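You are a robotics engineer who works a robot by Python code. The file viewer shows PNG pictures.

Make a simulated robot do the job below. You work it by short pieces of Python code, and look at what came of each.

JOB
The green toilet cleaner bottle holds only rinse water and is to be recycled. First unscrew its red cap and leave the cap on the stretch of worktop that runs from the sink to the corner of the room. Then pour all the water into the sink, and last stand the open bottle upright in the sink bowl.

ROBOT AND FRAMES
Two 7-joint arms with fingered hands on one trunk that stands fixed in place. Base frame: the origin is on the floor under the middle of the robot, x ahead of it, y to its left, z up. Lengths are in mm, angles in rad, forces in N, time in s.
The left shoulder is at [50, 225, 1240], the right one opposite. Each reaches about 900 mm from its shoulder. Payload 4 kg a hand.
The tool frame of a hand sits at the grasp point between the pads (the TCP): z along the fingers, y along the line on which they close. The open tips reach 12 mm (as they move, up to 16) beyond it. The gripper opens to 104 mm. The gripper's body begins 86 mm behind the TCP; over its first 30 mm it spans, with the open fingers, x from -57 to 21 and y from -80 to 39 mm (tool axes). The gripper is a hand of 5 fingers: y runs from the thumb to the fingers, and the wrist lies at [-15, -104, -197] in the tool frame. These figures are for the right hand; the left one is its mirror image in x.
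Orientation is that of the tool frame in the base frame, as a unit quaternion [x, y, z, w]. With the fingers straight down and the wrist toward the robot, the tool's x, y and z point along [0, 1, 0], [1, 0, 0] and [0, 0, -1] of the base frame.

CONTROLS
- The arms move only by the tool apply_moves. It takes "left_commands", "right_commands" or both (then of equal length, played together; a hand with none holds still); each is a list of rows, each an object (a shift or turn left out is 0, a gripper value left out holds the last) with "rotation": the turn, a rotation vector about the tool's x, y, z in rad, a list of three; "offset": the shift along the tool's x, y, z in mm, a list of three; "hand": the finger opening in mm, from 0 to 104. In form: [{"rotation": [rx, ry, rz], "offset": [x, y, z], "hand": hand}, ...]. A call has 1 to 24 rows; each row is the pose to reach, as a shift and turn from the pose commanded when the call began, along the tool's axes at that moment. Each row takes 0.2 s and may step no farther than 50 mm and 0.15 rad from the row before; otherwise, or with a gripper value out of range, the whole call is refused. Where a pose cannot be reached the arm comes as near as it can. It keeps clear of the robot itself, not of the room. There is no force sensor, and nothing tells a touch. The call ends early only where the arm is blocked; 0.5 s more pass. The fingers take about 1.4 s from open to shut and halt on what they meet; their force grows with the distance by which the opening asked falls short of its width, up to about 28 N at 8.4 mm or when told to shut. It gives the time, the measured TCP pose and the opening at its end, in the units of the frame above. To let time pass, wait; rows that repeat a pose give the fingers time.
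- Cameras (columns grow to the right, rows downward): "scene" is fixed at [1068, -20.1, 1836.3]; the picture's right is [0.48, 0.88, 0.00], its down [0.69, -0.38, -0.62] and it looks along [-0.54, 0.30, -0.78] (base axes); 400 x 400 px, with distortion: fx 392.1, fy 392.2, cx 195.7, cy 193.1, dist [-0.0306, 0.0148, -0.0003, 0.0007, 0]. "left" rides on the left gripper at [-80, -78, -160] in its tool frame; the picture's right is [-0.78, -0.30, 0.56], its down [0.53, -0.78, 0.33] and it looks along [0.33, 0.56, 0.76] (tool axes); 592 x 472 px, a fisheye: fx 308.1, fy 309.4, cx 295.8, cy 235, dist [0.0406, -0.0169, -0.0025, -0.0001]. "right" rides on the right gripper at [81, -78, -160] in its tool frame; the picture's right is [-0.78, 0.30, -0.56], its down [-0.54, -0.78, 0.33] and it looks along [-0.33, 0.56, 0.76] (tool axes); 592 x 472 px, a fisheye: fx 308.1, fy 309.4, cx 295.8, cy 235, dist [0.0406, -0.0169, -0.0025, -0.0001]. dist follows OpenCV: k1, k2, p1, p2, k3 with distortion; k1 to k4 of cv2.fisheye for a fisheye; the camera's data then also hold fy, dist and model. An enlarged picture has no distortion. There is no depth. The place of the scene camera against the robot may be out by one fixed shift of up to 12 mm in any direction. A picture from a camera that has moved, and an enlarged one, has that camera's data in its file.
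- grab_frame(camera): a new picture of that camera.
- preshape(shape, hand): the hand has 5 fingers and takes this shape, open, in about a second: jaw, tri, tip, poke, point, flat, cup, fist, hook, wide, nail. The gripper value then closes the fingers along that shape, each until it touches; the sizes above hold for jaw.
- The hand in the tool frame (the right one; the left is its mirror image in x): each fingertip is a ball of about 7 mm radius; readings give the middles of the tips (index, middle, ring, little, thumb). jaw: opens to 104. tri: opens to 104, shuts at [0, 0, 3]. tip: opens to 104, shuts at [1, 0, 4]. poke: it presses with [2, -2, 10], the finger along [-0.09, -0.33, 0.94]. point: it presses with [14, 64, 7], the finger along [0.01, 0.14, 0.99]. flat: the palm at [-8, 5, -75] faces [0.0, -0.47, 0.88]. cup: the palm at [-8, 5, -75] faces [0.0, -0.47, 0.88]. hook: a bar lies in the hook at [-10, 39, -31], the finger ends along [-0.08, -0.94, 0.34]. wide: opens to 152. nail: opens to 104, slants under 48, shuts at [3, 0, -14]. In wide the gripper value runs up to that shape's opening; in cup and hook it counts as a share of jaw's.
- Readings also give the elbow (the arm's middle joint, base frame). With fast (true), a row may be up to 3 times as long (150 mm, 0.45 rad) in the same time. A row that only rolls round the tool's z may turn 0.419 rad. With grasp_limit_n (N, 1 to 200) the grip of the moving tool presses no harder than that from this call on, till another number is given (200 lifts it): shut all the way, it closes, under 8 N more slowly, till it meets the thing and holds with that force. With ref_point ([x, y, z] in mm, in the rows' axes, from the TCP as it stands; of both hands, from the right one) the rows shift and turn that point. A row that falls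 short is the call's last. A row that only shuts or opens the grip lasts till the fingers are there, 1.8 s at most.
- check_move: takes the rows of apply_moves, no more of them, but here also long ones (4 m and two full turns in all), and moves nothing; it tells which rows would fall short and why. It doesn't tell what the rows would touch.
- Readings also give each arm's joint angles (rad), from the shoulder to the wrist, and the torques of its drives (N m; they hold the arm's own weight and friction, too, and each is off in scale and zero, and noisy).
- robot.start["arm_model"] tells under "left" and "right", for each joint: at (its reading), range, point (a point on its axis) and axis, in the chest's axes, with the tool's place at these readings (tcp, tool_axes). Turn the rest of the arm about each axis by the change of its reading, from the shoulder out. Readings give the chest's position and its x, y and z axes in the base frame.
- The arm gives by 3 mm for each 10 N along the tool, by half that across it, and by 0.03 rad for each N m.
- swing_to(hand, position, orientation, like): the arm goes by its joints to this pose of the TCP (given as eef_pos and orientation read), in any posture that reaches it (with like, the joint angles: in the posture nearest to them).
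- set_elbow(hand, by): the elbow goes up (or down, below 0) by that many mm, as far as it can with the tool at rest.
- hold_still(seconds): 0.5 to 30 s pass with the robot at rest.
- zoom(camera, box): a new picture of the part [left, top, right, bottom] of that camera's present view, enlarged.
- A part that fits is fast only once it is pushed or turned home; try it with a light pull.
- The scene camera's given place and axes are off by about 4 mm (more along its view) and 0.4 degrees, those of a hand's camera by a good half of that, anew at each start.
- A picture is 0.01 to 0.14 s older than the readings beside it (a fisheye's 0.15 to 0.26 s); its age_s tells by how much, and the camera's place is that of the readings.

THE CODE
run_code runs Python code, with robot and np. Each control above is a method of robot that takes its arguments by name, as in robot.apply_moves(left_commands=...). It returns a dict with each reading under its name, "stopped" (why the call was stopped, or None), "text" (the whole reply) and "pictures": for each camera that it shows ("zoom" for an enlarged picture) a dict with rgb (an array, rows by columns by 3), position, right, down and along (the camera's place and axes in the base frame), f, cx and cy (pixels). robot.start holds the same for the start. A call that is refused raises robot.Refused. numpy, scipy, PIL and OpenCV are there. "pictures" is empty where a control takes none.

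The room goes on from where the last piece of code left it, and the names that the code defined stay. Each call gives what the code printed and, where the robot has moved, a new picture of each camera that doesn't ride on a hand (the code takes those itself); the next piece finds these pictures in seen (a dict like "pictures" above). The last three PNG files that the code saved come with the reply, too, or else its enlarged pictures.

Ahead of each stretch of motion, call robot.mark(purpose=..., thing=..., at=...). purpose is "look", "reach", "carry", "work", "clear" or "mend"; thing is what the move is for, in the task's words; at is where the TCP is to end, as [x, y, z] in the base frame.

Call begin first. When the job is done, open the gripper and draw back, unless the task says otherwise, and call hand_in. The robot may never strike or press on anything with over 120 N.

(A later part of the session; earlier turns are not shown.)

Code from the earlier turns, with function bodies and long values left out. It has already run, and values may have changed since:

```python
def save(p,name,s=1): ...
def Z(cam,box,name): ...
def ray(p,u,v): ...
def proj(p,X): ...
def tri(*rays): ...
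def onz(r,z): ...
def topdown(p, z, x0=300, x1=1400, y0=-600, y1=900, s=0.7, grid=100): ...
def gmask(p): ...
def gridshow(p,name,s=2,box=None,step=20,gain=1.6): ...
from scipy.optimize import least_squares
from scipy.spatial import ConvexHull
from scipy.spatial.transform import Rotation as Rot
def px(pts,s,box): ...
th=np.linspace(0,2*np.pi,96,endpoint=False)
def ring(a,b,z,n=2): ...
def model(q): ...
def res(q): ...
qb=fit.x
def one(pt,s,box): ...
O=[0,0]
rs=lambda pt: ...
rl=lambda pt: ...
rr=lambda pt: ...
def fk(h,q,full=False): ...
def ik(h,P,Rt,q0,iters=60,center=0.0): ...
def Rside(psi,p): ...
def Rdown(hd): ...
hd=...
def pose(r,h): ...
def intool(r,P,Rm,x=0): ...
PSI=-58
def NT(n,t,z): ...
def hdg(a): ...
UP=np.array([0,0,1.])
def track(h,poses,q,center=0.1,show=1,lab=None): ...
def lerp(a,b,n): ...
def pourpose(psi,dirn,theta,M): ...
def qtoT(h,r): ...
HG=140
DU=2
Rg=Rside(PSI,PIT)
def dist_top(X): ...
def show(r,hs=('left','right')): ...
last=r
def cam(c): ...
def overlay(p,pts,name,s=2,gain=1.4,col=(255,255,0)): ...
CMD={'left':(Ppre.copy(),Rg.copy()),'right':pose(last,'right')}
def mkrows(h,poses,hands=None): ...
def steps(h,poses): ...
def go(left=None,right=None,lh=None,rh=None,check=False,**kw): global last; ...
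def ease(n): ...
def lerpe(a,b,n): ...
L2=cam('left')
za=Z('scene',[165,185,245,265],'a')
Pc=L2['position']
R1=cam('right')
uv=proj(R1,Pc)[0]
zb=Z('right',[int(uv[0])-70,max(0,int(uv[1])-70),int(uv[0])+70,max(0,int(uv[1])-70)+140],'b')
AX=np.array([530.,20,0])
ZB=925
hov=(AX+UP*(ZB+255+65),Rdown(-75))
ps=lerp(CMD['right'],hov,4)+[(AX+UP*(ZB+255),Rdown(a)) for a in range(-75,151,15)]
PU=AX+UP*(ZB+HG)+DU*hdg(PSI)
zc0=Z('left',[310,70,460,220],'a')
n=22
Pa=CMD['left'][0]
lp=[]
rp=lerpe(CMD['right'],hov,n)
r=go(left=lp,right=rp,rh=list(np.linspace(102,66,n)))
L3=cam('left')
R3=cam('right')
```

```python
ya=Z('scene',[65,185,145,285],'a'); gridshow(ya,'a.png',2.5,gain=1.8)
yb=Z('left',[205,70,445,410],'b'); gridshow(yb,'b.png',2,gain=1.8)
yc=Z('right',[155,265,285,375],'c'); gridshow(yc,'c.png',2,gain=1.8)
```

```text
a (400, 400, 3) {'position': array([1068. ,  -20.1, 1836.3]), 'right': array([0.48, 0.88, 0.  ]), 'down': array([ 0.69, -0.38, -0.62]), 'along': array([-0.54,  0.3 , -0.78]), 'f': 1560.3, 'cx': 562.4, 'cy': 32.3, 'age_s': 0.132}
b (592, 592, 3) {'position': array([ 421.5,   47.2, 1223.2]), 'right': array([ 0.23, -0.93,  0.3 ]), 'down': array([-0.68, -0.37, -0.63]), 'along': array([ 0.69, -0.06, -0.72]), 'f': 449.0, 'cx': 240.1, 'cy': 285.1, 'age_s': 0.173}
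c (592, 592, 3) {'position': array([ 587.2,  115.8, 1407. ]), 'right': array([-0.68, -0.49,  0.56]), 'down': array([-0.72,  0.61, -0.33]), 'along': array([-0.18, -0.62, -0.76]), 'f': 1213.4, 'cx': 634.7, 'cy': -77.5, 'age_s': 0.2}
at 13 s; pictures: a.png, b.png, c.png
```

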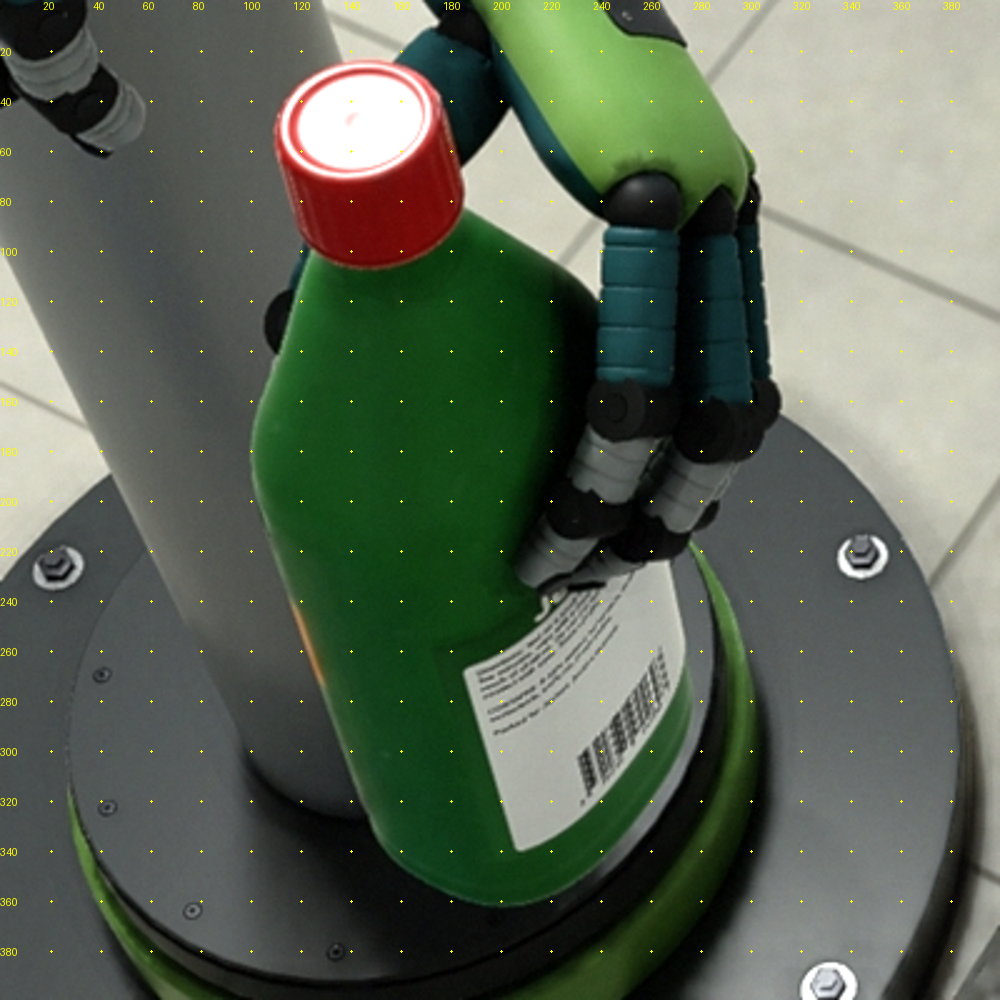

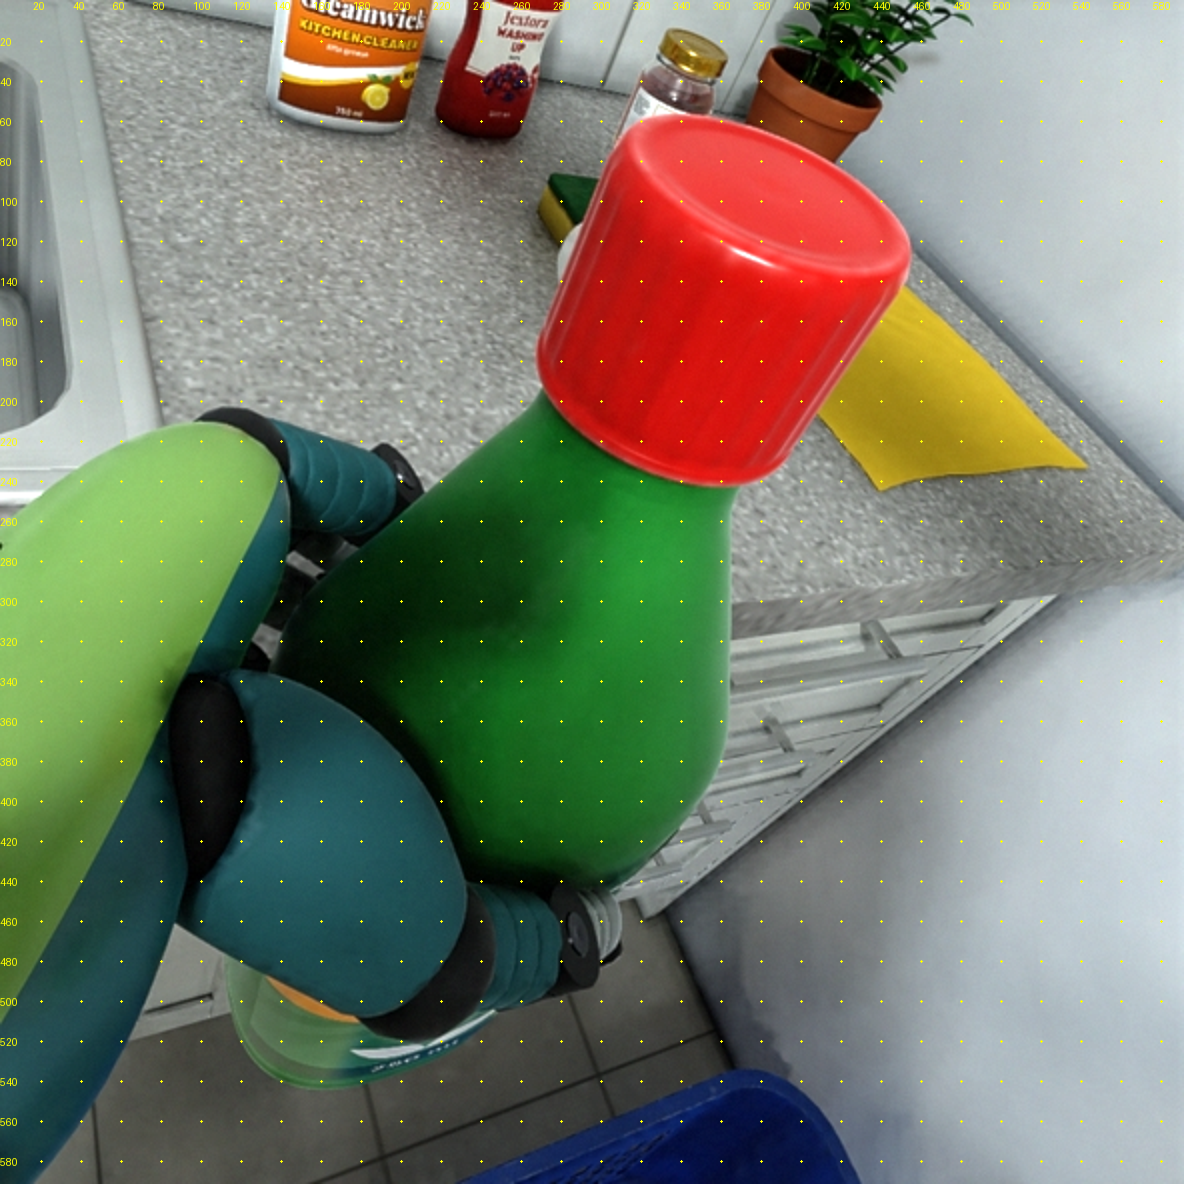

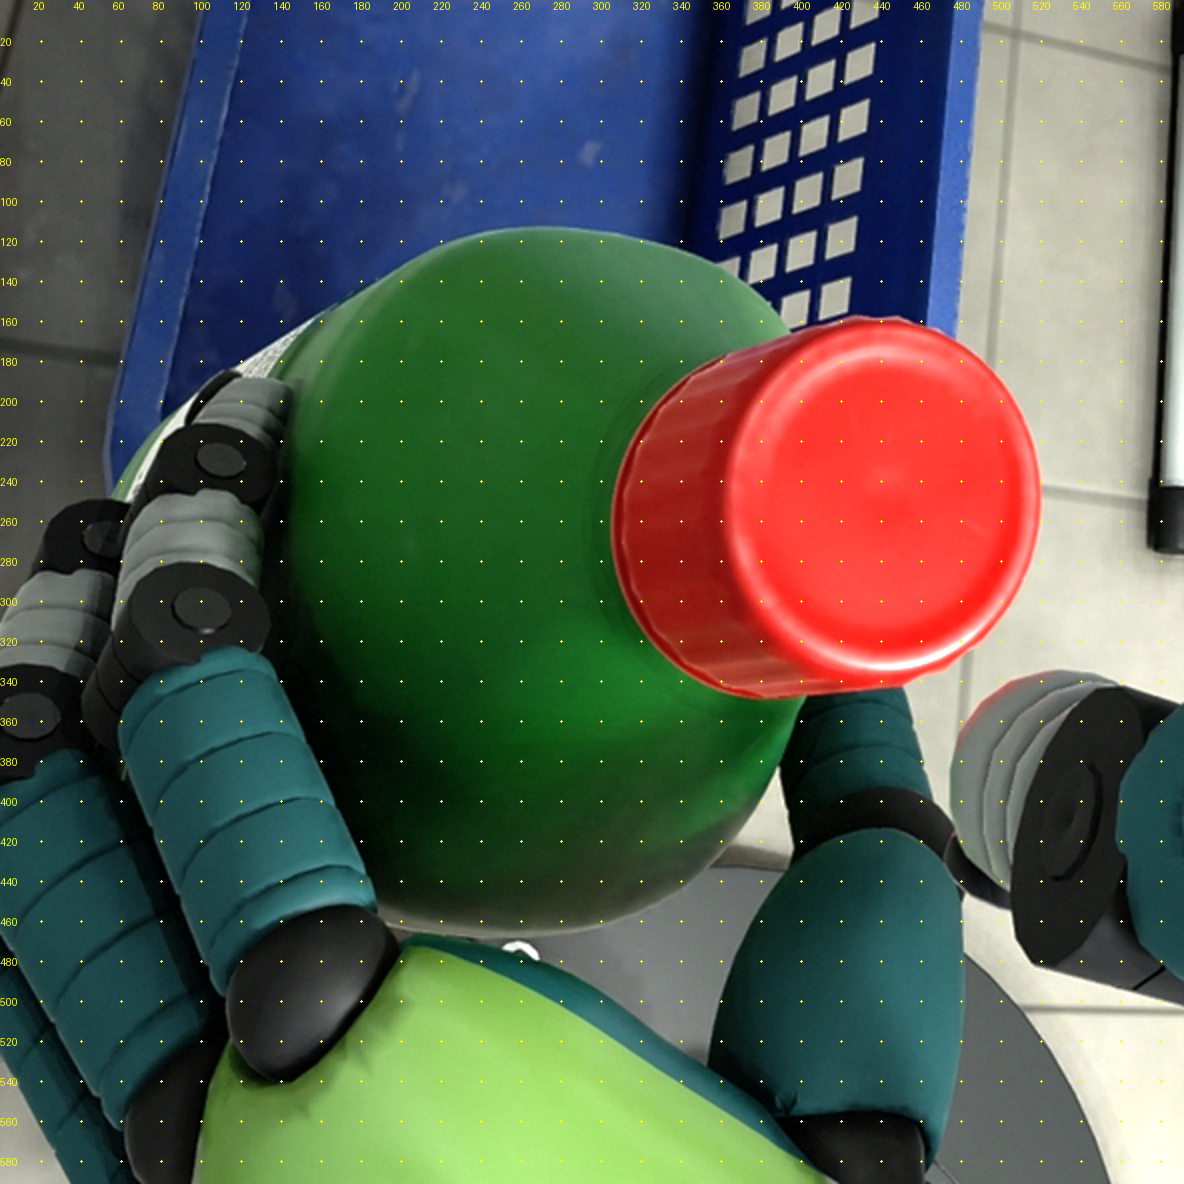

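```python
obs2=[
 (ya,px([(310,255),(285,335),(255,420),(252,470),(280,570),(330,715),(375,835),(420,882),(510,906),(580,880),(650,812),(692,735),(684,640),(590,290),(530,248)],2.5,O),
     px([(365,60),(320,72),(285,105),(276,145),(285,190),(300,235),(330,260),(375,269),(425,255),(455,222),(465,190),(455,145),(440,100),(410,69)],2.5,O)),
 (yb,px([(500,440),(420,500),(335,572),(290,620),(731,560),(732,660),(722,760),(690,820),(630,875),(228,990),(240,1040),(275,1078),(330,1090),(400,1077),(470,1040)],2,O),
     px([(690,115),(640,122),(612,155),(580,240),(545,325),(537,360),(555,405),(620,458),(720,487),(775,475),(820,410),(870,335),(905,280),(908,240),(870,190),(790,138)],2,O)),
 (yc,px([(540,227),(470,235),(400,268),(330,310),(240,368),(160,430),(620,235),(720,262),(780,318),(790,740),(740,835),(670,898),(590,927),(490,937),(400,925)],2,O),
     px([(870,316),(790,335),(700,368),(640,430),(611,520),(630,610),(690,675),(765,699),(850,692),(950,665),(1015,595),(1042,495),(1015,395),(950,335)],2,O)),
]
def model2(s):
    q=np.r_[0,0,0,0,s]; return model(q)
shape0=qb[4:14].copy()
def res2(v):
    # v: cap top xyz, tilt x,y , yaw, shape(10), shifts(9), first-look pose(4), shifts (9)
    body,cap=model2(v[6:16]); top=np.array([0,0,v[14]])
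    Rm=Rot.from_rotvec([v[3],v[4],0]).as_matrix()@Rot.from_euler('z',v[5]).as_matrix()
    out=[]
    for i,(p,bp,cp) in enumerate(obs2):
        sh=v[16+3*i:19+3*i]; sc=[0.5,0.25,0.2][i]
        out+=list(hd(proj(p,(body-top)@Rm.T+v[:3]+sh),bp)*sc/0.6); out+=list(hd(proj(p,(cap-top)@Rm.T+v[:3]+sh),cp)*sc/0.25)
        out+=list((sh-[qb[14:17],0,0][i])/[3,1.5,1.5][i])
    out+=list(res(np.r_[v[25:29],v[6:16],v[29:38]]))
    return np.array(out)
def hd(uv,pts):
    E=ConvexHull(uv).equations
    return (pts@E[:,:2].T+E[:,2]).max(1)
v0=np.r_[530,22,1191,0,0,-1.0,shape0,np.zeros(9),qb[:4],qb[14:]]
xs=[1,1,1,.01,.01,.02]+[1,1,.1,1,1,1,1,1,1,.02]+[1]*9+[1,1,1,.02]+[1]*9
f2=least_squares(res2,v0,x_scale=xs); v=f2.x
print('top',v[:3],'tilt deg',np.degrees(v[3:6]),'shape',v[6:16],'shifts',v[16:25],'first',v[25:29],v[29:],np.sqrt(np.mean(f2.fun**2)))
Rb=Rot.from_rotvec([v[3],v[4],0]).as_matrix()@Rot.from_euler('z',v[5]).as_matrix(); print('axis',Rb[:,2].round(3).tolist())
shape=v[6:16].copy()
```

```text
top [ 525.13   27.12 1189.47] tilt deg [ -2.37  -0.64 -57.18] shape [ 43.99  35.34   2.58 168.67 227.96  14.8   17.57 238.97 267.69   1.  ] shifts [-1.64 -0.23  0.67 -0.31  0.28 -0.27  0.36 -0.24 -1.05] first [836.16 135.04 910.14  -1.04] [-5.97  1.02 -8.47 -0.08 -1.13  0.9   1.17  0.94 -1.21] 0.9546217867061748
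axis [-0.011, 0.041, 0.999]
at 13 s; pictures: none, as the robot has not moved
```

```python
CT=np.array([525.4,26.8,1188.8]); AXS=Rb[:,2].copy()
Rt=Rot.from_rotvec([v[3],v[4],0]).as_matrix()
def cappose(hd_,rise=0,ct=None,rt=None):
    ct=CT if ct is None else ct; rt=Rt if rt is None else rt
    Rm=rt@Rdown(hd_)
    return ct+rt[:,2]*(rise-11)+Rm@np.array([0.6,-0.4,0]),Rm
H0=-75
ps=lerpe(CMD['right'],cappose(H0),5)
print(go(right=ps+[cappose(a) for a in range(H0+15,151,15)],check=True))
robot.mark(purpose='reach',thing='red cap',at=ps[-1][0].round().tolist())
r=go(right=ps+[ps[-1]],rh=[66,64,60,56,52,0])
print(r['right_fingertips'],r['left_fingertips'],r['left_grip_width'],r['left_eef_pos'])
yb2=Z('left',[205,70,445,410],'a'); gridshow(yb2,'a.png',2,gain=1.8)
yc2=Z('right',[230,210,380,380],'b'); gridshow(yc2,'b.png',1.5,gain=1.8)
```

```text
right hand would fall short: row 17, 18, 19, 20 (row 17: the arm would meet the robot's body; short by 0.0 mm and 2.304 rad; another posture of the arm reaches the last pose)
right fingertips at the last pose, as now bent (base frame): [[487.0, 39.0, 1174.0], [496.0, 54.0, 1173.0], [544.0, 46.0, 1233.0], [550.0, 57.0, 1240.0], [560.0, 6.0, 1177.0]]
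right err [ 0.8  0.3 -0.9] [0.003, -0.002, -0.001]
t 16.1 stopped None
right [526.8, 27.2, 1176.9] [0.991, 0.13, 0.004, 0.02] grip 28.2 q [ 2.07 -0.1  -1.86  1.25  1.75 -2.    2.48] el [351.5, -171.5, 1400.9]
[[8.9, 22.4, 4.3], [-9.5, 18.0, 4.5], [-25.2, -6.7, -56.0], [-36.3, -7.6, -62.0], [0.0, -27.3, 3.6]] [[-5.4, 37.8, 3.5], [11.2, 39.2, 4.2], [28.1, 38.5, 0.3], [43.2, 34.1, -11.8], [0.1, -37.2, 3.8]] 55.5 [532.1, 17.9, 1064.7]
a (592, 592, 3) {'position': array([ 421.8,   47.3, 1223.2]), 'right': array([ 0.23, -0.93,  0.3 ]), 'down': array([-0.68, -0.37, -0.63]), 'along': array([ 0.69, -0.06, -0.72]), 'f': 449.0, 'cx': 240.1, 'cy': 285.1, 'age_s': 0.185}
b (592, 592, 3) {'position': array([ 582.9,  129.2, 1335.8]), 'right': array([-0.68, -0.46,  0.57]), 'down': array([-0.71,  0.6 , -0.37]), 'along': array([-0.17, -0.65, -0.74]), 'f': 991.8, 'cx': 262.1, 'cy': 81.8, 'age_s': 0.212}
at 16 s; pictures: scene, a.png, b.png
```

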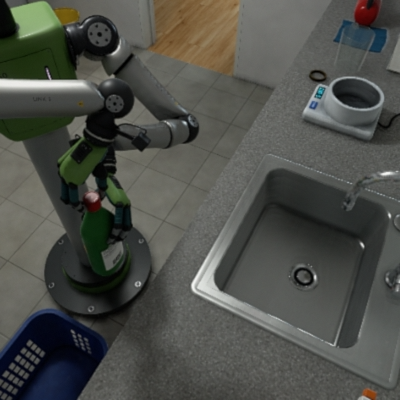

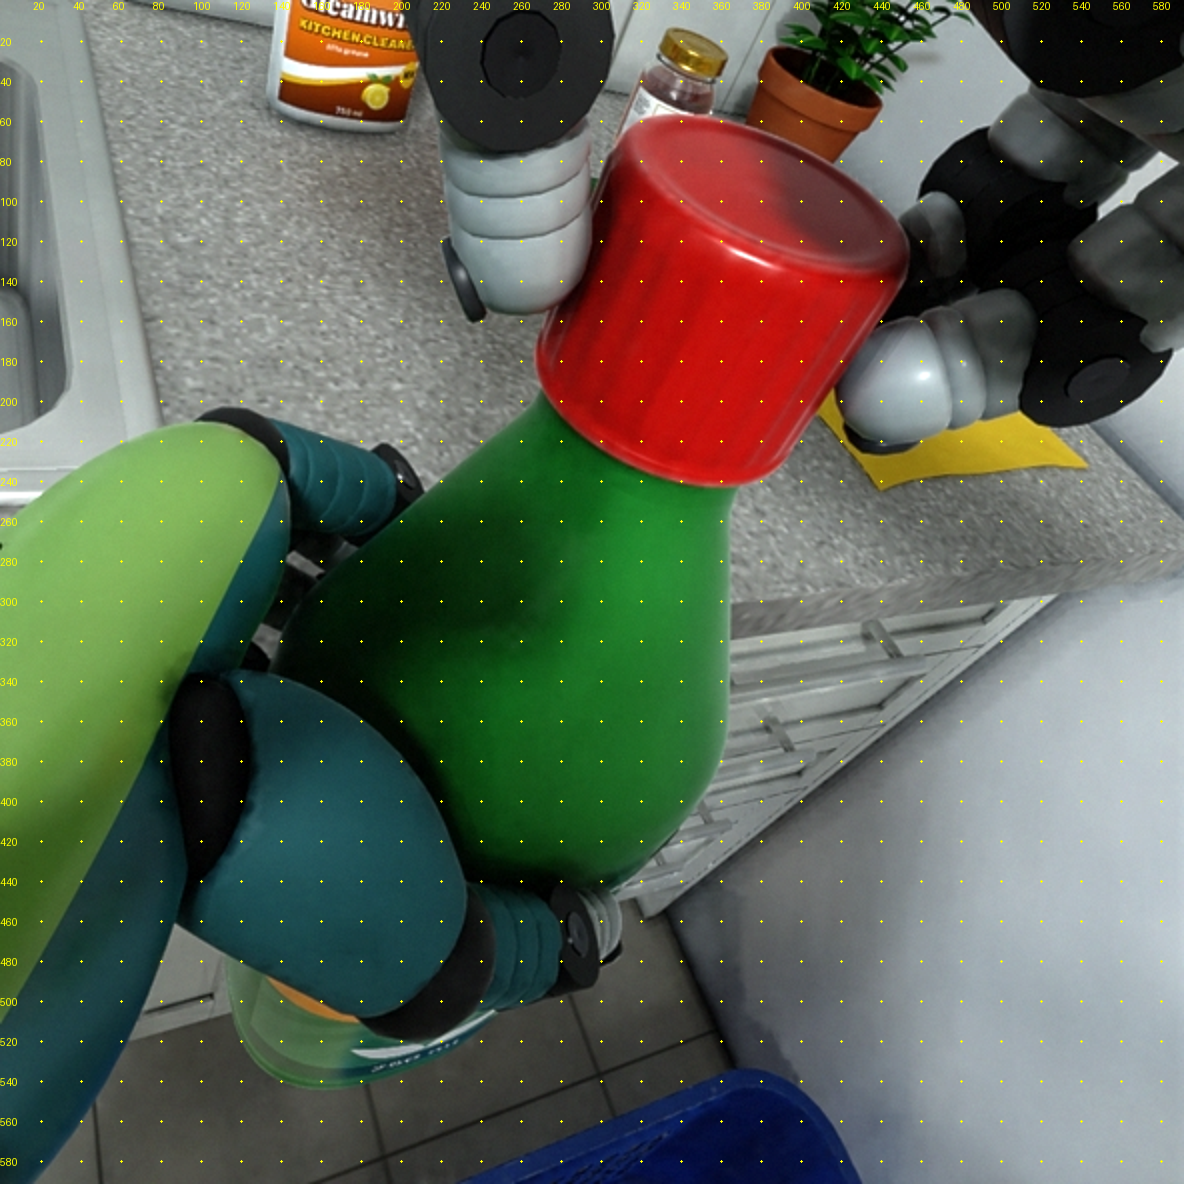

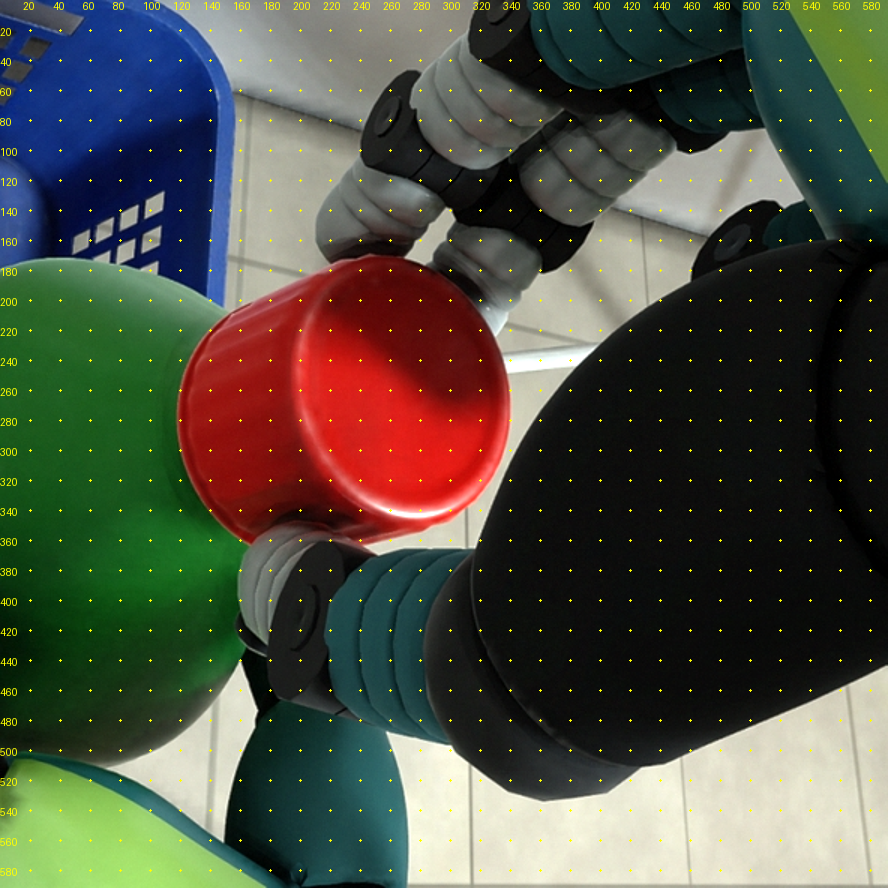

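```python
PR,RR=pose(last,'right')
tips=np.array(last['right_fingertips'])@RR.T+PR
def circ(p,X,rad):
    d=X-p['position']; d/=np.linalg.norm(d); a=np.cross(d,[0,0,1.]); a/=np.linalg.norm(a); b=np.cross(d,a)
    return X+rad*(np.outer(np.cos(th),a)+np.outer(np.sin(th),b))
body,cap=model2(shape); top=np.array([0,0,shape[8]])
capW=(cap-top)@Rb.T+CT
overlay(yc2,np.vstack([capW]+[circ(yc2,tips[i],7) for i in (0,1,4)]),'a.png',2,1.8,(0,255,255))
overlay(yb2,np.vstack([capW]+[circ(yb2,tips[i],7) for i in (0,1,4)]),'b.png',2,1.8,(0,255,255))
cp=px([(375,254),(320,268),(250,302),(200,345),(178,410),(190,480),(240,538),(430,527),(480,490),(510,410),(495,335),(440,275)],1.5,O)
cpl=obs2[1][2]
def rc_(w):
    c=(cap-top)@Rb.T+w[:3]
    return np.r_[hd(proj(yc2,c),cp)*.2/.2,hd(proj(yb2,c+w[3:6]),cpl)*.25/.2,w[3:6]/2]
w=least_squares(rc_,np.r_[CT,0,0,0]).x
print(w,RR.T@(w[:3]-PR),RR.T@(w[:3]+w[3:]-PR),RR.T@(CT-PR))
```

```text
[ 527.25   26.73 1187.31   -2.2     0.78    1.88] [  0.34   0.99 -10.38] [ -1.58  -0.25 -12.31] [ -1.42   0.51 -11.89]
at 16 s; pictures: a.png, b.png
```

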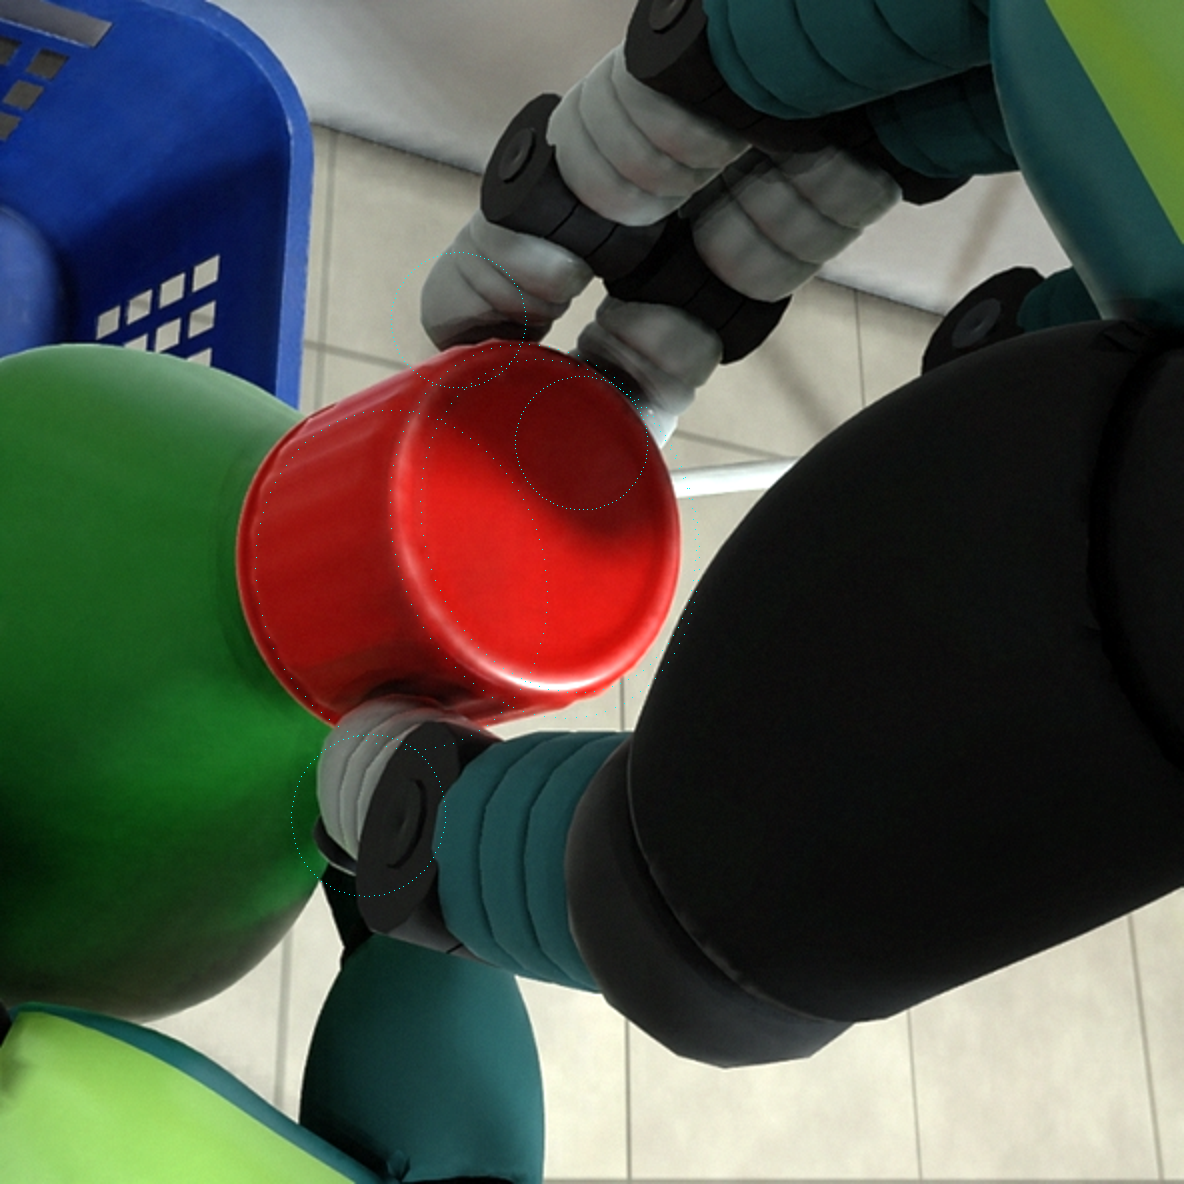

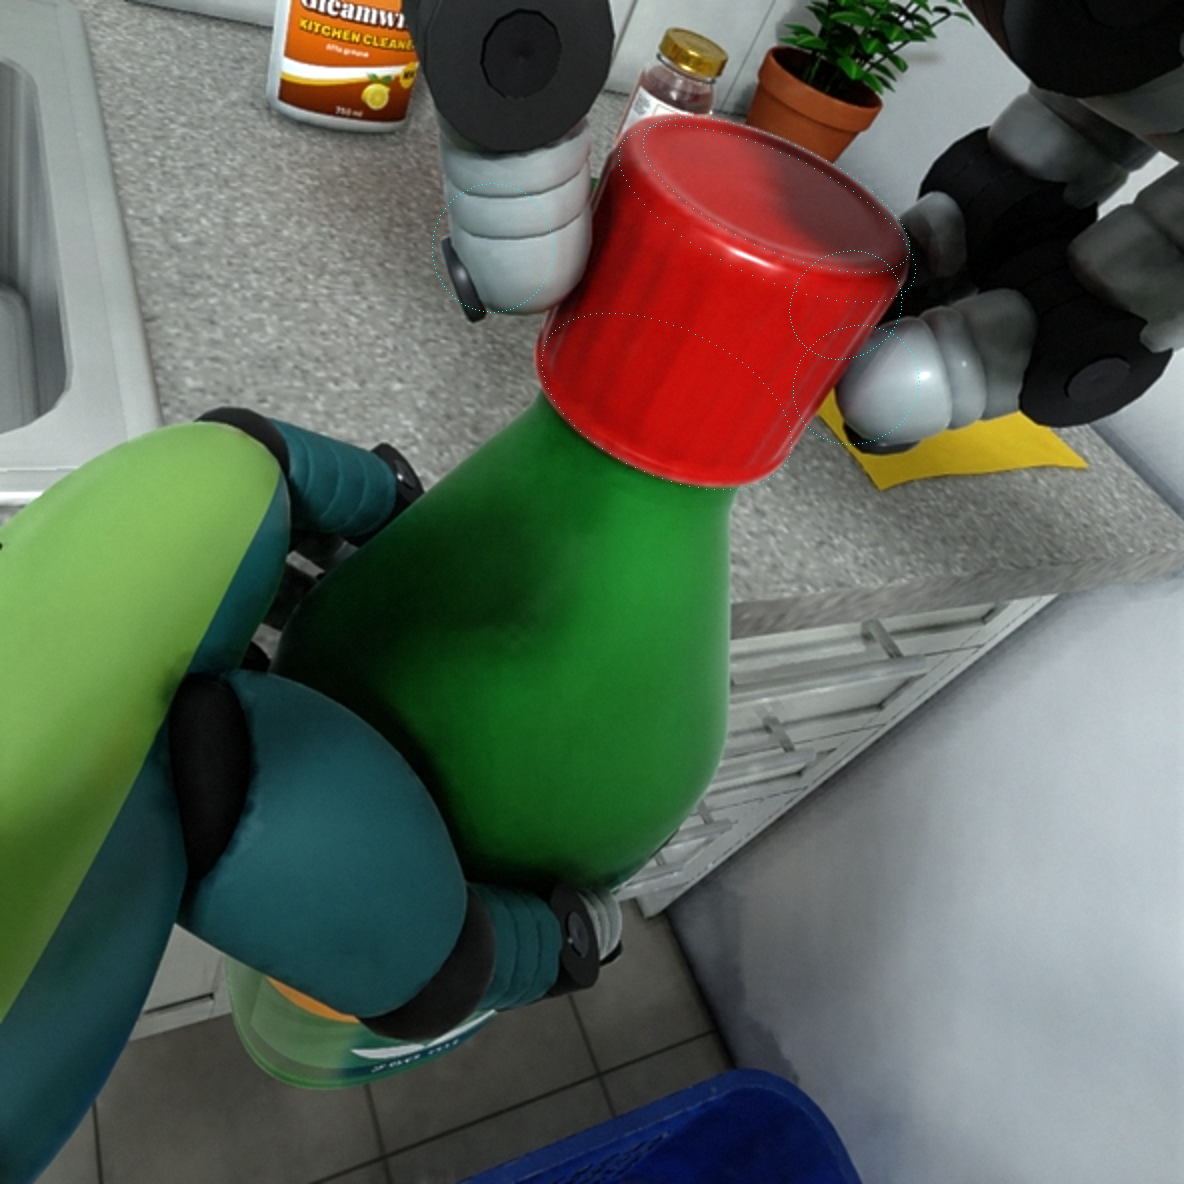

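```python
def roll(angles,rises,hands=None,shift=None,**kw):
    # angles: degrees anticlockwise seen from above, from the pose commanded now
    global last
    rows=[]
    for i,(a,z) in enumerate(zip(angles,rises)):
        s=np.zeros(3) if shift is None else np.array(shift[i])
        row={'rotation':[0,0,-float(np.radians(a))],'offset':[float(s[0]),float(s[1]),-float(z)]}
        if hands is not None and hands[i] is not None: row['hand']=float(hands[i])
        rows.append(row)
    r=robot.apply_moves(right_commands=rows,**kw); last=r
    P_,R_=CMD['right']; CMD['right']=(P_+R_@np.array(rows[-1]['offset']),R_@Rot.from_rotvec(rows[-1]['rotation']).as_matrix())
    P,Rm=pose(r,'right')
    print('right err',(P-CMD['right'][0]).round(1),Rot.from_matrix(Rm@CMD['right'][1].T).as_rotvec().round(3).tolist())
    P,Rm=pose(r,'left')
    print('left err',(P-CMD['left'][0]).round(1),Rot.from_matrix(Rm@CMD['left'][1].T).as_rotvec().round(3).tolist())
    show(r); print(r['right_fingertips'],r['left_fingertips'])
    if r['stopped']: print(r['text'])
    return r
robot.mark(purpose='work',thing='red cap',at=CMD['right'][0].round().tolist())
an=[3,9,17,25.5,34,42.5,51,59]
r=roll(an,[a/360*3 for a in an])
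yb3=Z('left',[205,70,445,410],'a'); gridshow(yb3,'a.png',2,gain=1.8)
yc3=Z('right',[230,210,380,380],'b'); gridshow(yc3,'b.png',1.5,gain=1.8)
```

```text
right err [ 0.3 -0.  -0.8] [-0.001, -0.003, 0.001]
left err [-0.2 -0.1  0.1] [-0.0, -0.001, -0.005]
t 18.2 stopped None
left [530.9, 18.2, 1065.1] [0.434, 0.778, -0.221, 0.397] grip 54.7 q [ 0.71  0.51 -0.88  2.24  0.15 -1.43  2.01] el [264.2, 381.8, 1009.3]
right [526.3, 26.9, 1177.5] [0.798, 0.602, -0.007, 0.021] grip 22.0 q [ 2.11  0.18 -1.79  1.7   1.43 -1.55  1.74] el [350.2, -271.6, 1416.1]
[[10.3, 18.5, 3.4], [-8.3, 20.1, 4.1], [-25.1, -4.8, -65.8], [-36.6, -5.3, -70.7], [-10.1, -22.2, 1.8]] [[-4.5, 36.5, 4.1], [11.3, 39.1, 4.0], [26.7, 38.2, 0.3], [43.3, 35.3, -12.7], [2.4, -37.4, 2.5]]
a (592, 592, 3) {'position': array([ 421.2,   48.2, 1224.1]), 'right': array([ 0.23, -0.93,  0.3 ]), 'down': array([-0.68, -0.37, -0.63]), 'along': array([ 0.69, -0.06, -0.72]), 'f': 449.0, 'cx': 240.1, 'cy': 285.1, 'age_s': 0.194}
b (592, 592, 3) {'position': array([ 470.1,  132.8, 1333.5]), 'right': array([ 0.06, -0.8 ,  0.59]), 'down': array([-0.89, -0.31, -0.33]), 'along': array([ 0.45, -0.51, -0.73]), 'f': 991.8, 'cx': 262.1, 'cy': 81.8, 'age_s': 0.221}
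at 18 s; pictures: scene, a.png, b.png
```

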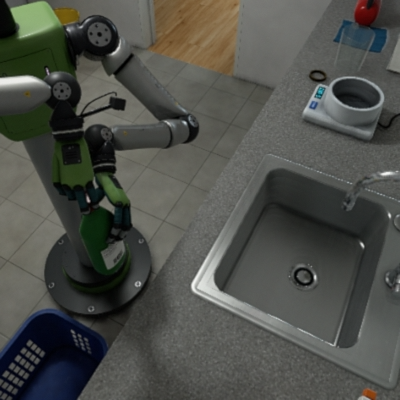

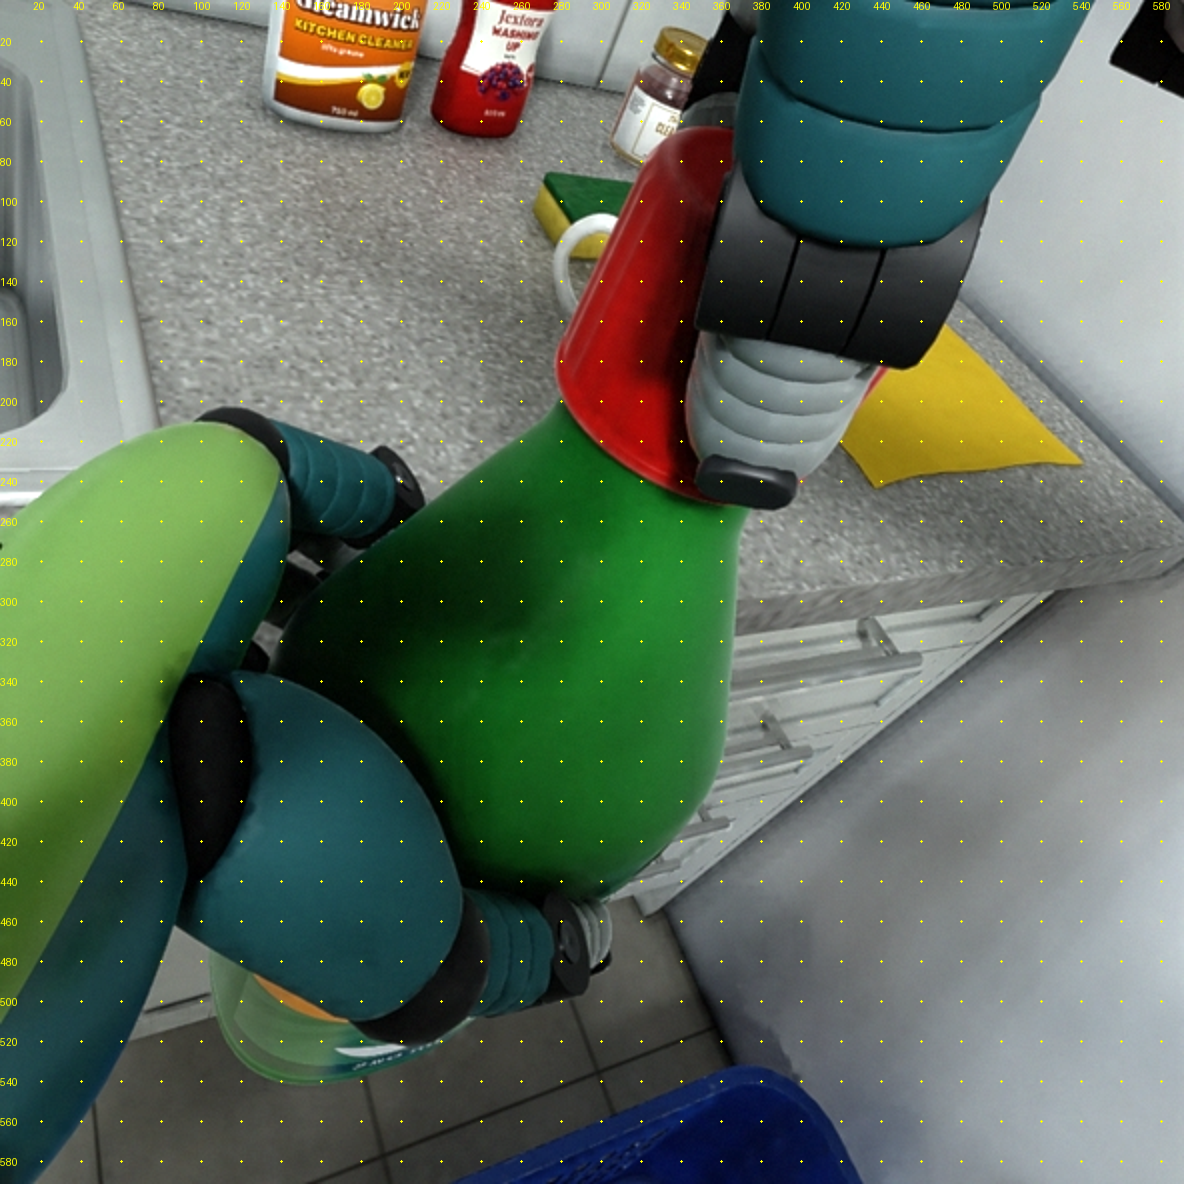

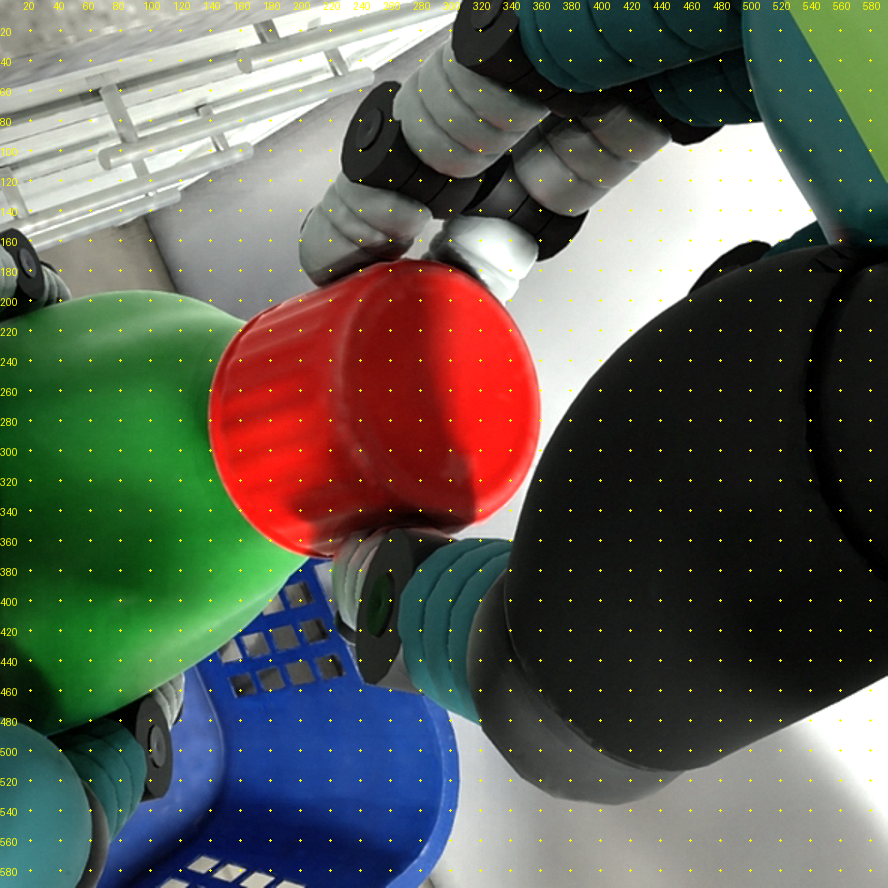

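```python
print(last['right_joint torques'],last['left_joint torques'])
PR,RR=pose(last,'right')
cp=px([(410,260),(340,280),(270,310),(228,350),(209,410),(222,480),(262,535),(330,558),(470,525),(520,480),(540,410),(522,335),(470,275)],1.5,O)
cpl=px([(720,127),(680,133),(645,165),(605,255),(568,330),(555,368),(575,410),(630,462),(690,497),(860,405),(885,370)],2,O)
def rc_(w):
    c=(cap-top)@Rb.T+w[:3]
    return np.r_[hd(proj(yc3,c),cp)*.2/.2,hd(proj(yb3,c+w[3:6]),cpl)*.25/.2,w[3:6]/2]
w=least_squares(rc_,np.r_[CT,0,0,0]).x
print(w,RR.T@(w[:3]-PR),RR.T@(w[:3]+w[3:]-PR),RR.T@(CT-PR))
a1=Z('left',[310,110,410,210],'a'); gridshow(a1,'a.png',1.5,gain=2.0)
a2=Z('scene',[55,160,145,285],'b'); gridshow(a2,'b.png',2.5,gain=1.8)
```

```text
[16.79, 2.96, 5.32, -3.82, -0.78, -0.37, -0.28] [13.97, 2.56, 5.98, 3.33, -0.83, 0.67, -0.16]
[ 526.     22.88 1188.74   -2.65    2.06    1.56] [ -4.35   1.1  -11.07] [ -3.15  -1.98 -12.75] [ -0.76  -0.55 -11.3 ]
a (592, 592, 3) {'position': array([ 421.2,   48.2, 1224.1]), 'right': array([ 0.23, -0.93,  0.3 ]), 'down': array([-0.68, -0.37, -0.63]), 'along': array([ 0.69, -0.06, -0.72]), 'f': 1629.9, 'cx': -73.8, 'cy': 723.6, 'age_s': 0.194}
b (400, 400, 3) {'position': array([1068. ,  -20.1, 1836.3]), 'right': array([0.48, 0.88, 0.  ]), 'down': array([ 0.69, -0.38, -0.62]), 'along': array([-0.54,  0.3 , -0.78]), 'f': 1248.3, 'cx': 506.1, 'cy': 105.5, 'age_s': 0.12}
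at 18 s; pictures: a.png, b.png
```

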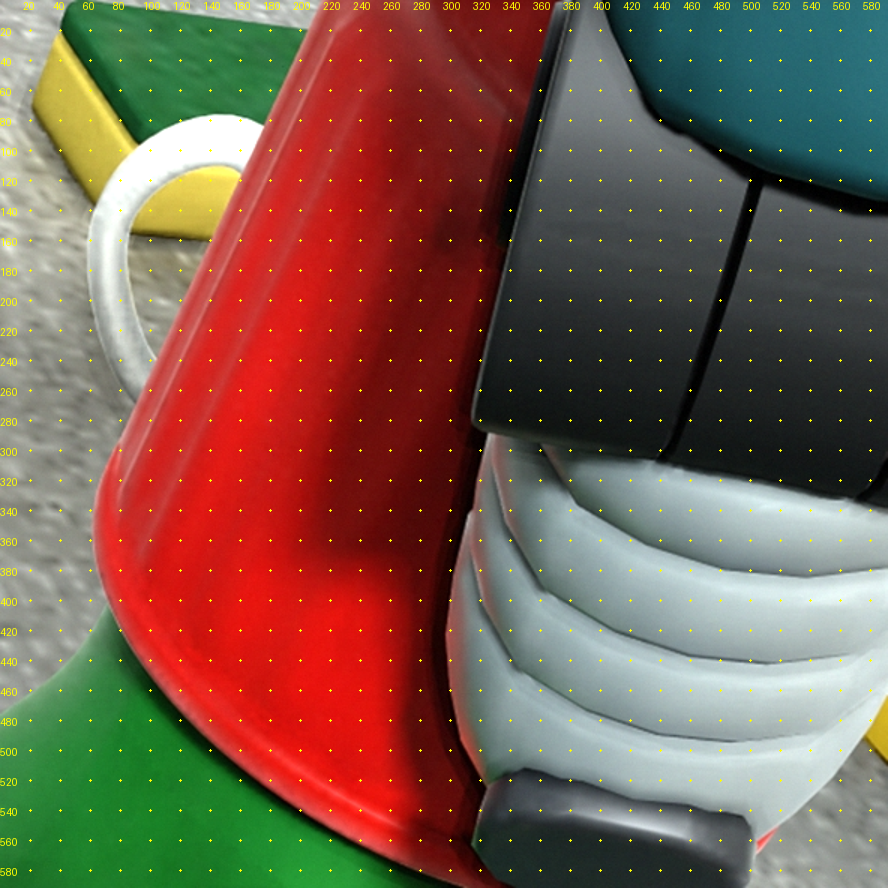

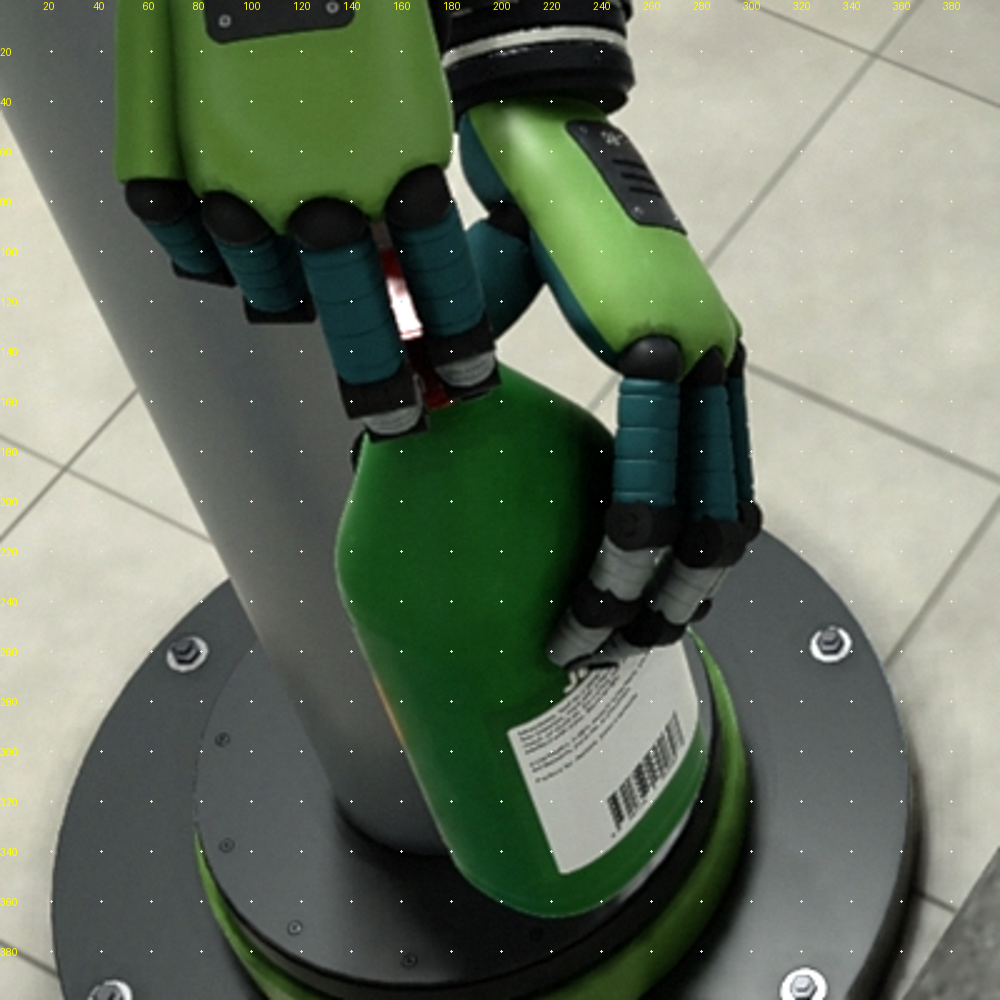

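```python
def about(c,angles):
    c=np.array(c,float)
    return [c-Rot.from_rotvec([0,0,-np.radians(a)]).as_matrix()@c for a in angles]
an=[4,12,20.5,29,37.5,46,54.5,63,71]
r=roll(an,[a/360*3 for a in an],shift=about([-2.5,0,0],an),grasp_limit_n=15)
print(r['right_joint torques'],r['left_joint torques'])
yb4=Z('left',[205,70,445,410],'a'); gridshow(yb4,'a.png',2,gain=1.8)
yc4=Z('right',[230,210,380,380],'b'); gridshow(yc4,'b.png',1.5,gain=1.8)
```

```text
right err [0.5 0.2 0.9] [-0.0, -0.007, 0.004]
left err [-0.2 -0.3 -0.4] [0.004, -0.003, -0.005]
t 20.5 stopped None
left [530.9, 18.0, 1064.6] [0.435, 0.778, -0.219, 0.397] grip 54.4 q [ 0.7   0.51 -0.89  2.24  0.14 -1.43  2.01] el [260.0, 381.5, 1006.4]
right [523.8, 26.2, 1179.8] [0.299, 0.954, -0.017, 0.015] grip 27.1 q [ 1.9   0.47 -1.58  1.71  1.66 -1.08  0.33] el [354.6, -366.1, 1342.2]
[[9.6, 21.3, 3.6], [-9.8, 18.7, 3.7], [-25.1, -4.8, -65.8], [-36.6, -5.3, -70.7], [0.0, -22.9, 2.9]] [[-6.2, 37.0, 4.3], [10.4, 39.0, 3.6], [26.7, 38.2, 0.3], [43.5, 34.4, -12.4], [0.0, -37.6, 3.4]]
[16.98, 0.17, 6.07, -1.82, 0.08, 0.18, -0.25] [14.15, 2.42, 6.6, 3.16, -1.08, 0.53, 0.02]
a (592, 592, 3) {'position': array([ 420.3,   47.4, 1223.1]), 'right': array([ 0.23, -0.93,  0.3 ]), 'down': array([-0.68, -0.37, -0.63]), 'along': array([ 0.7 , -0.06, -0.71]), 'f': 449.0, 'cx': 240.1, 'cy': 285.1, 'age_s': 0.17}
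b (592, 592, 3) {'position': array([ 410.6,   15.5, 1337.8]), 'right': array([ 0.8 , -0.18,  0.58]), 'down': array([ 0.  , -0.96, -0.29]), 'along': array([ 0.61,  0.23, -0.76]), 'f': 991.8, 'cx': 262.1, 'cy': 81.8, 'age_s': 0.197}
at 20 s; pictures: scene, a.png, b.png
```

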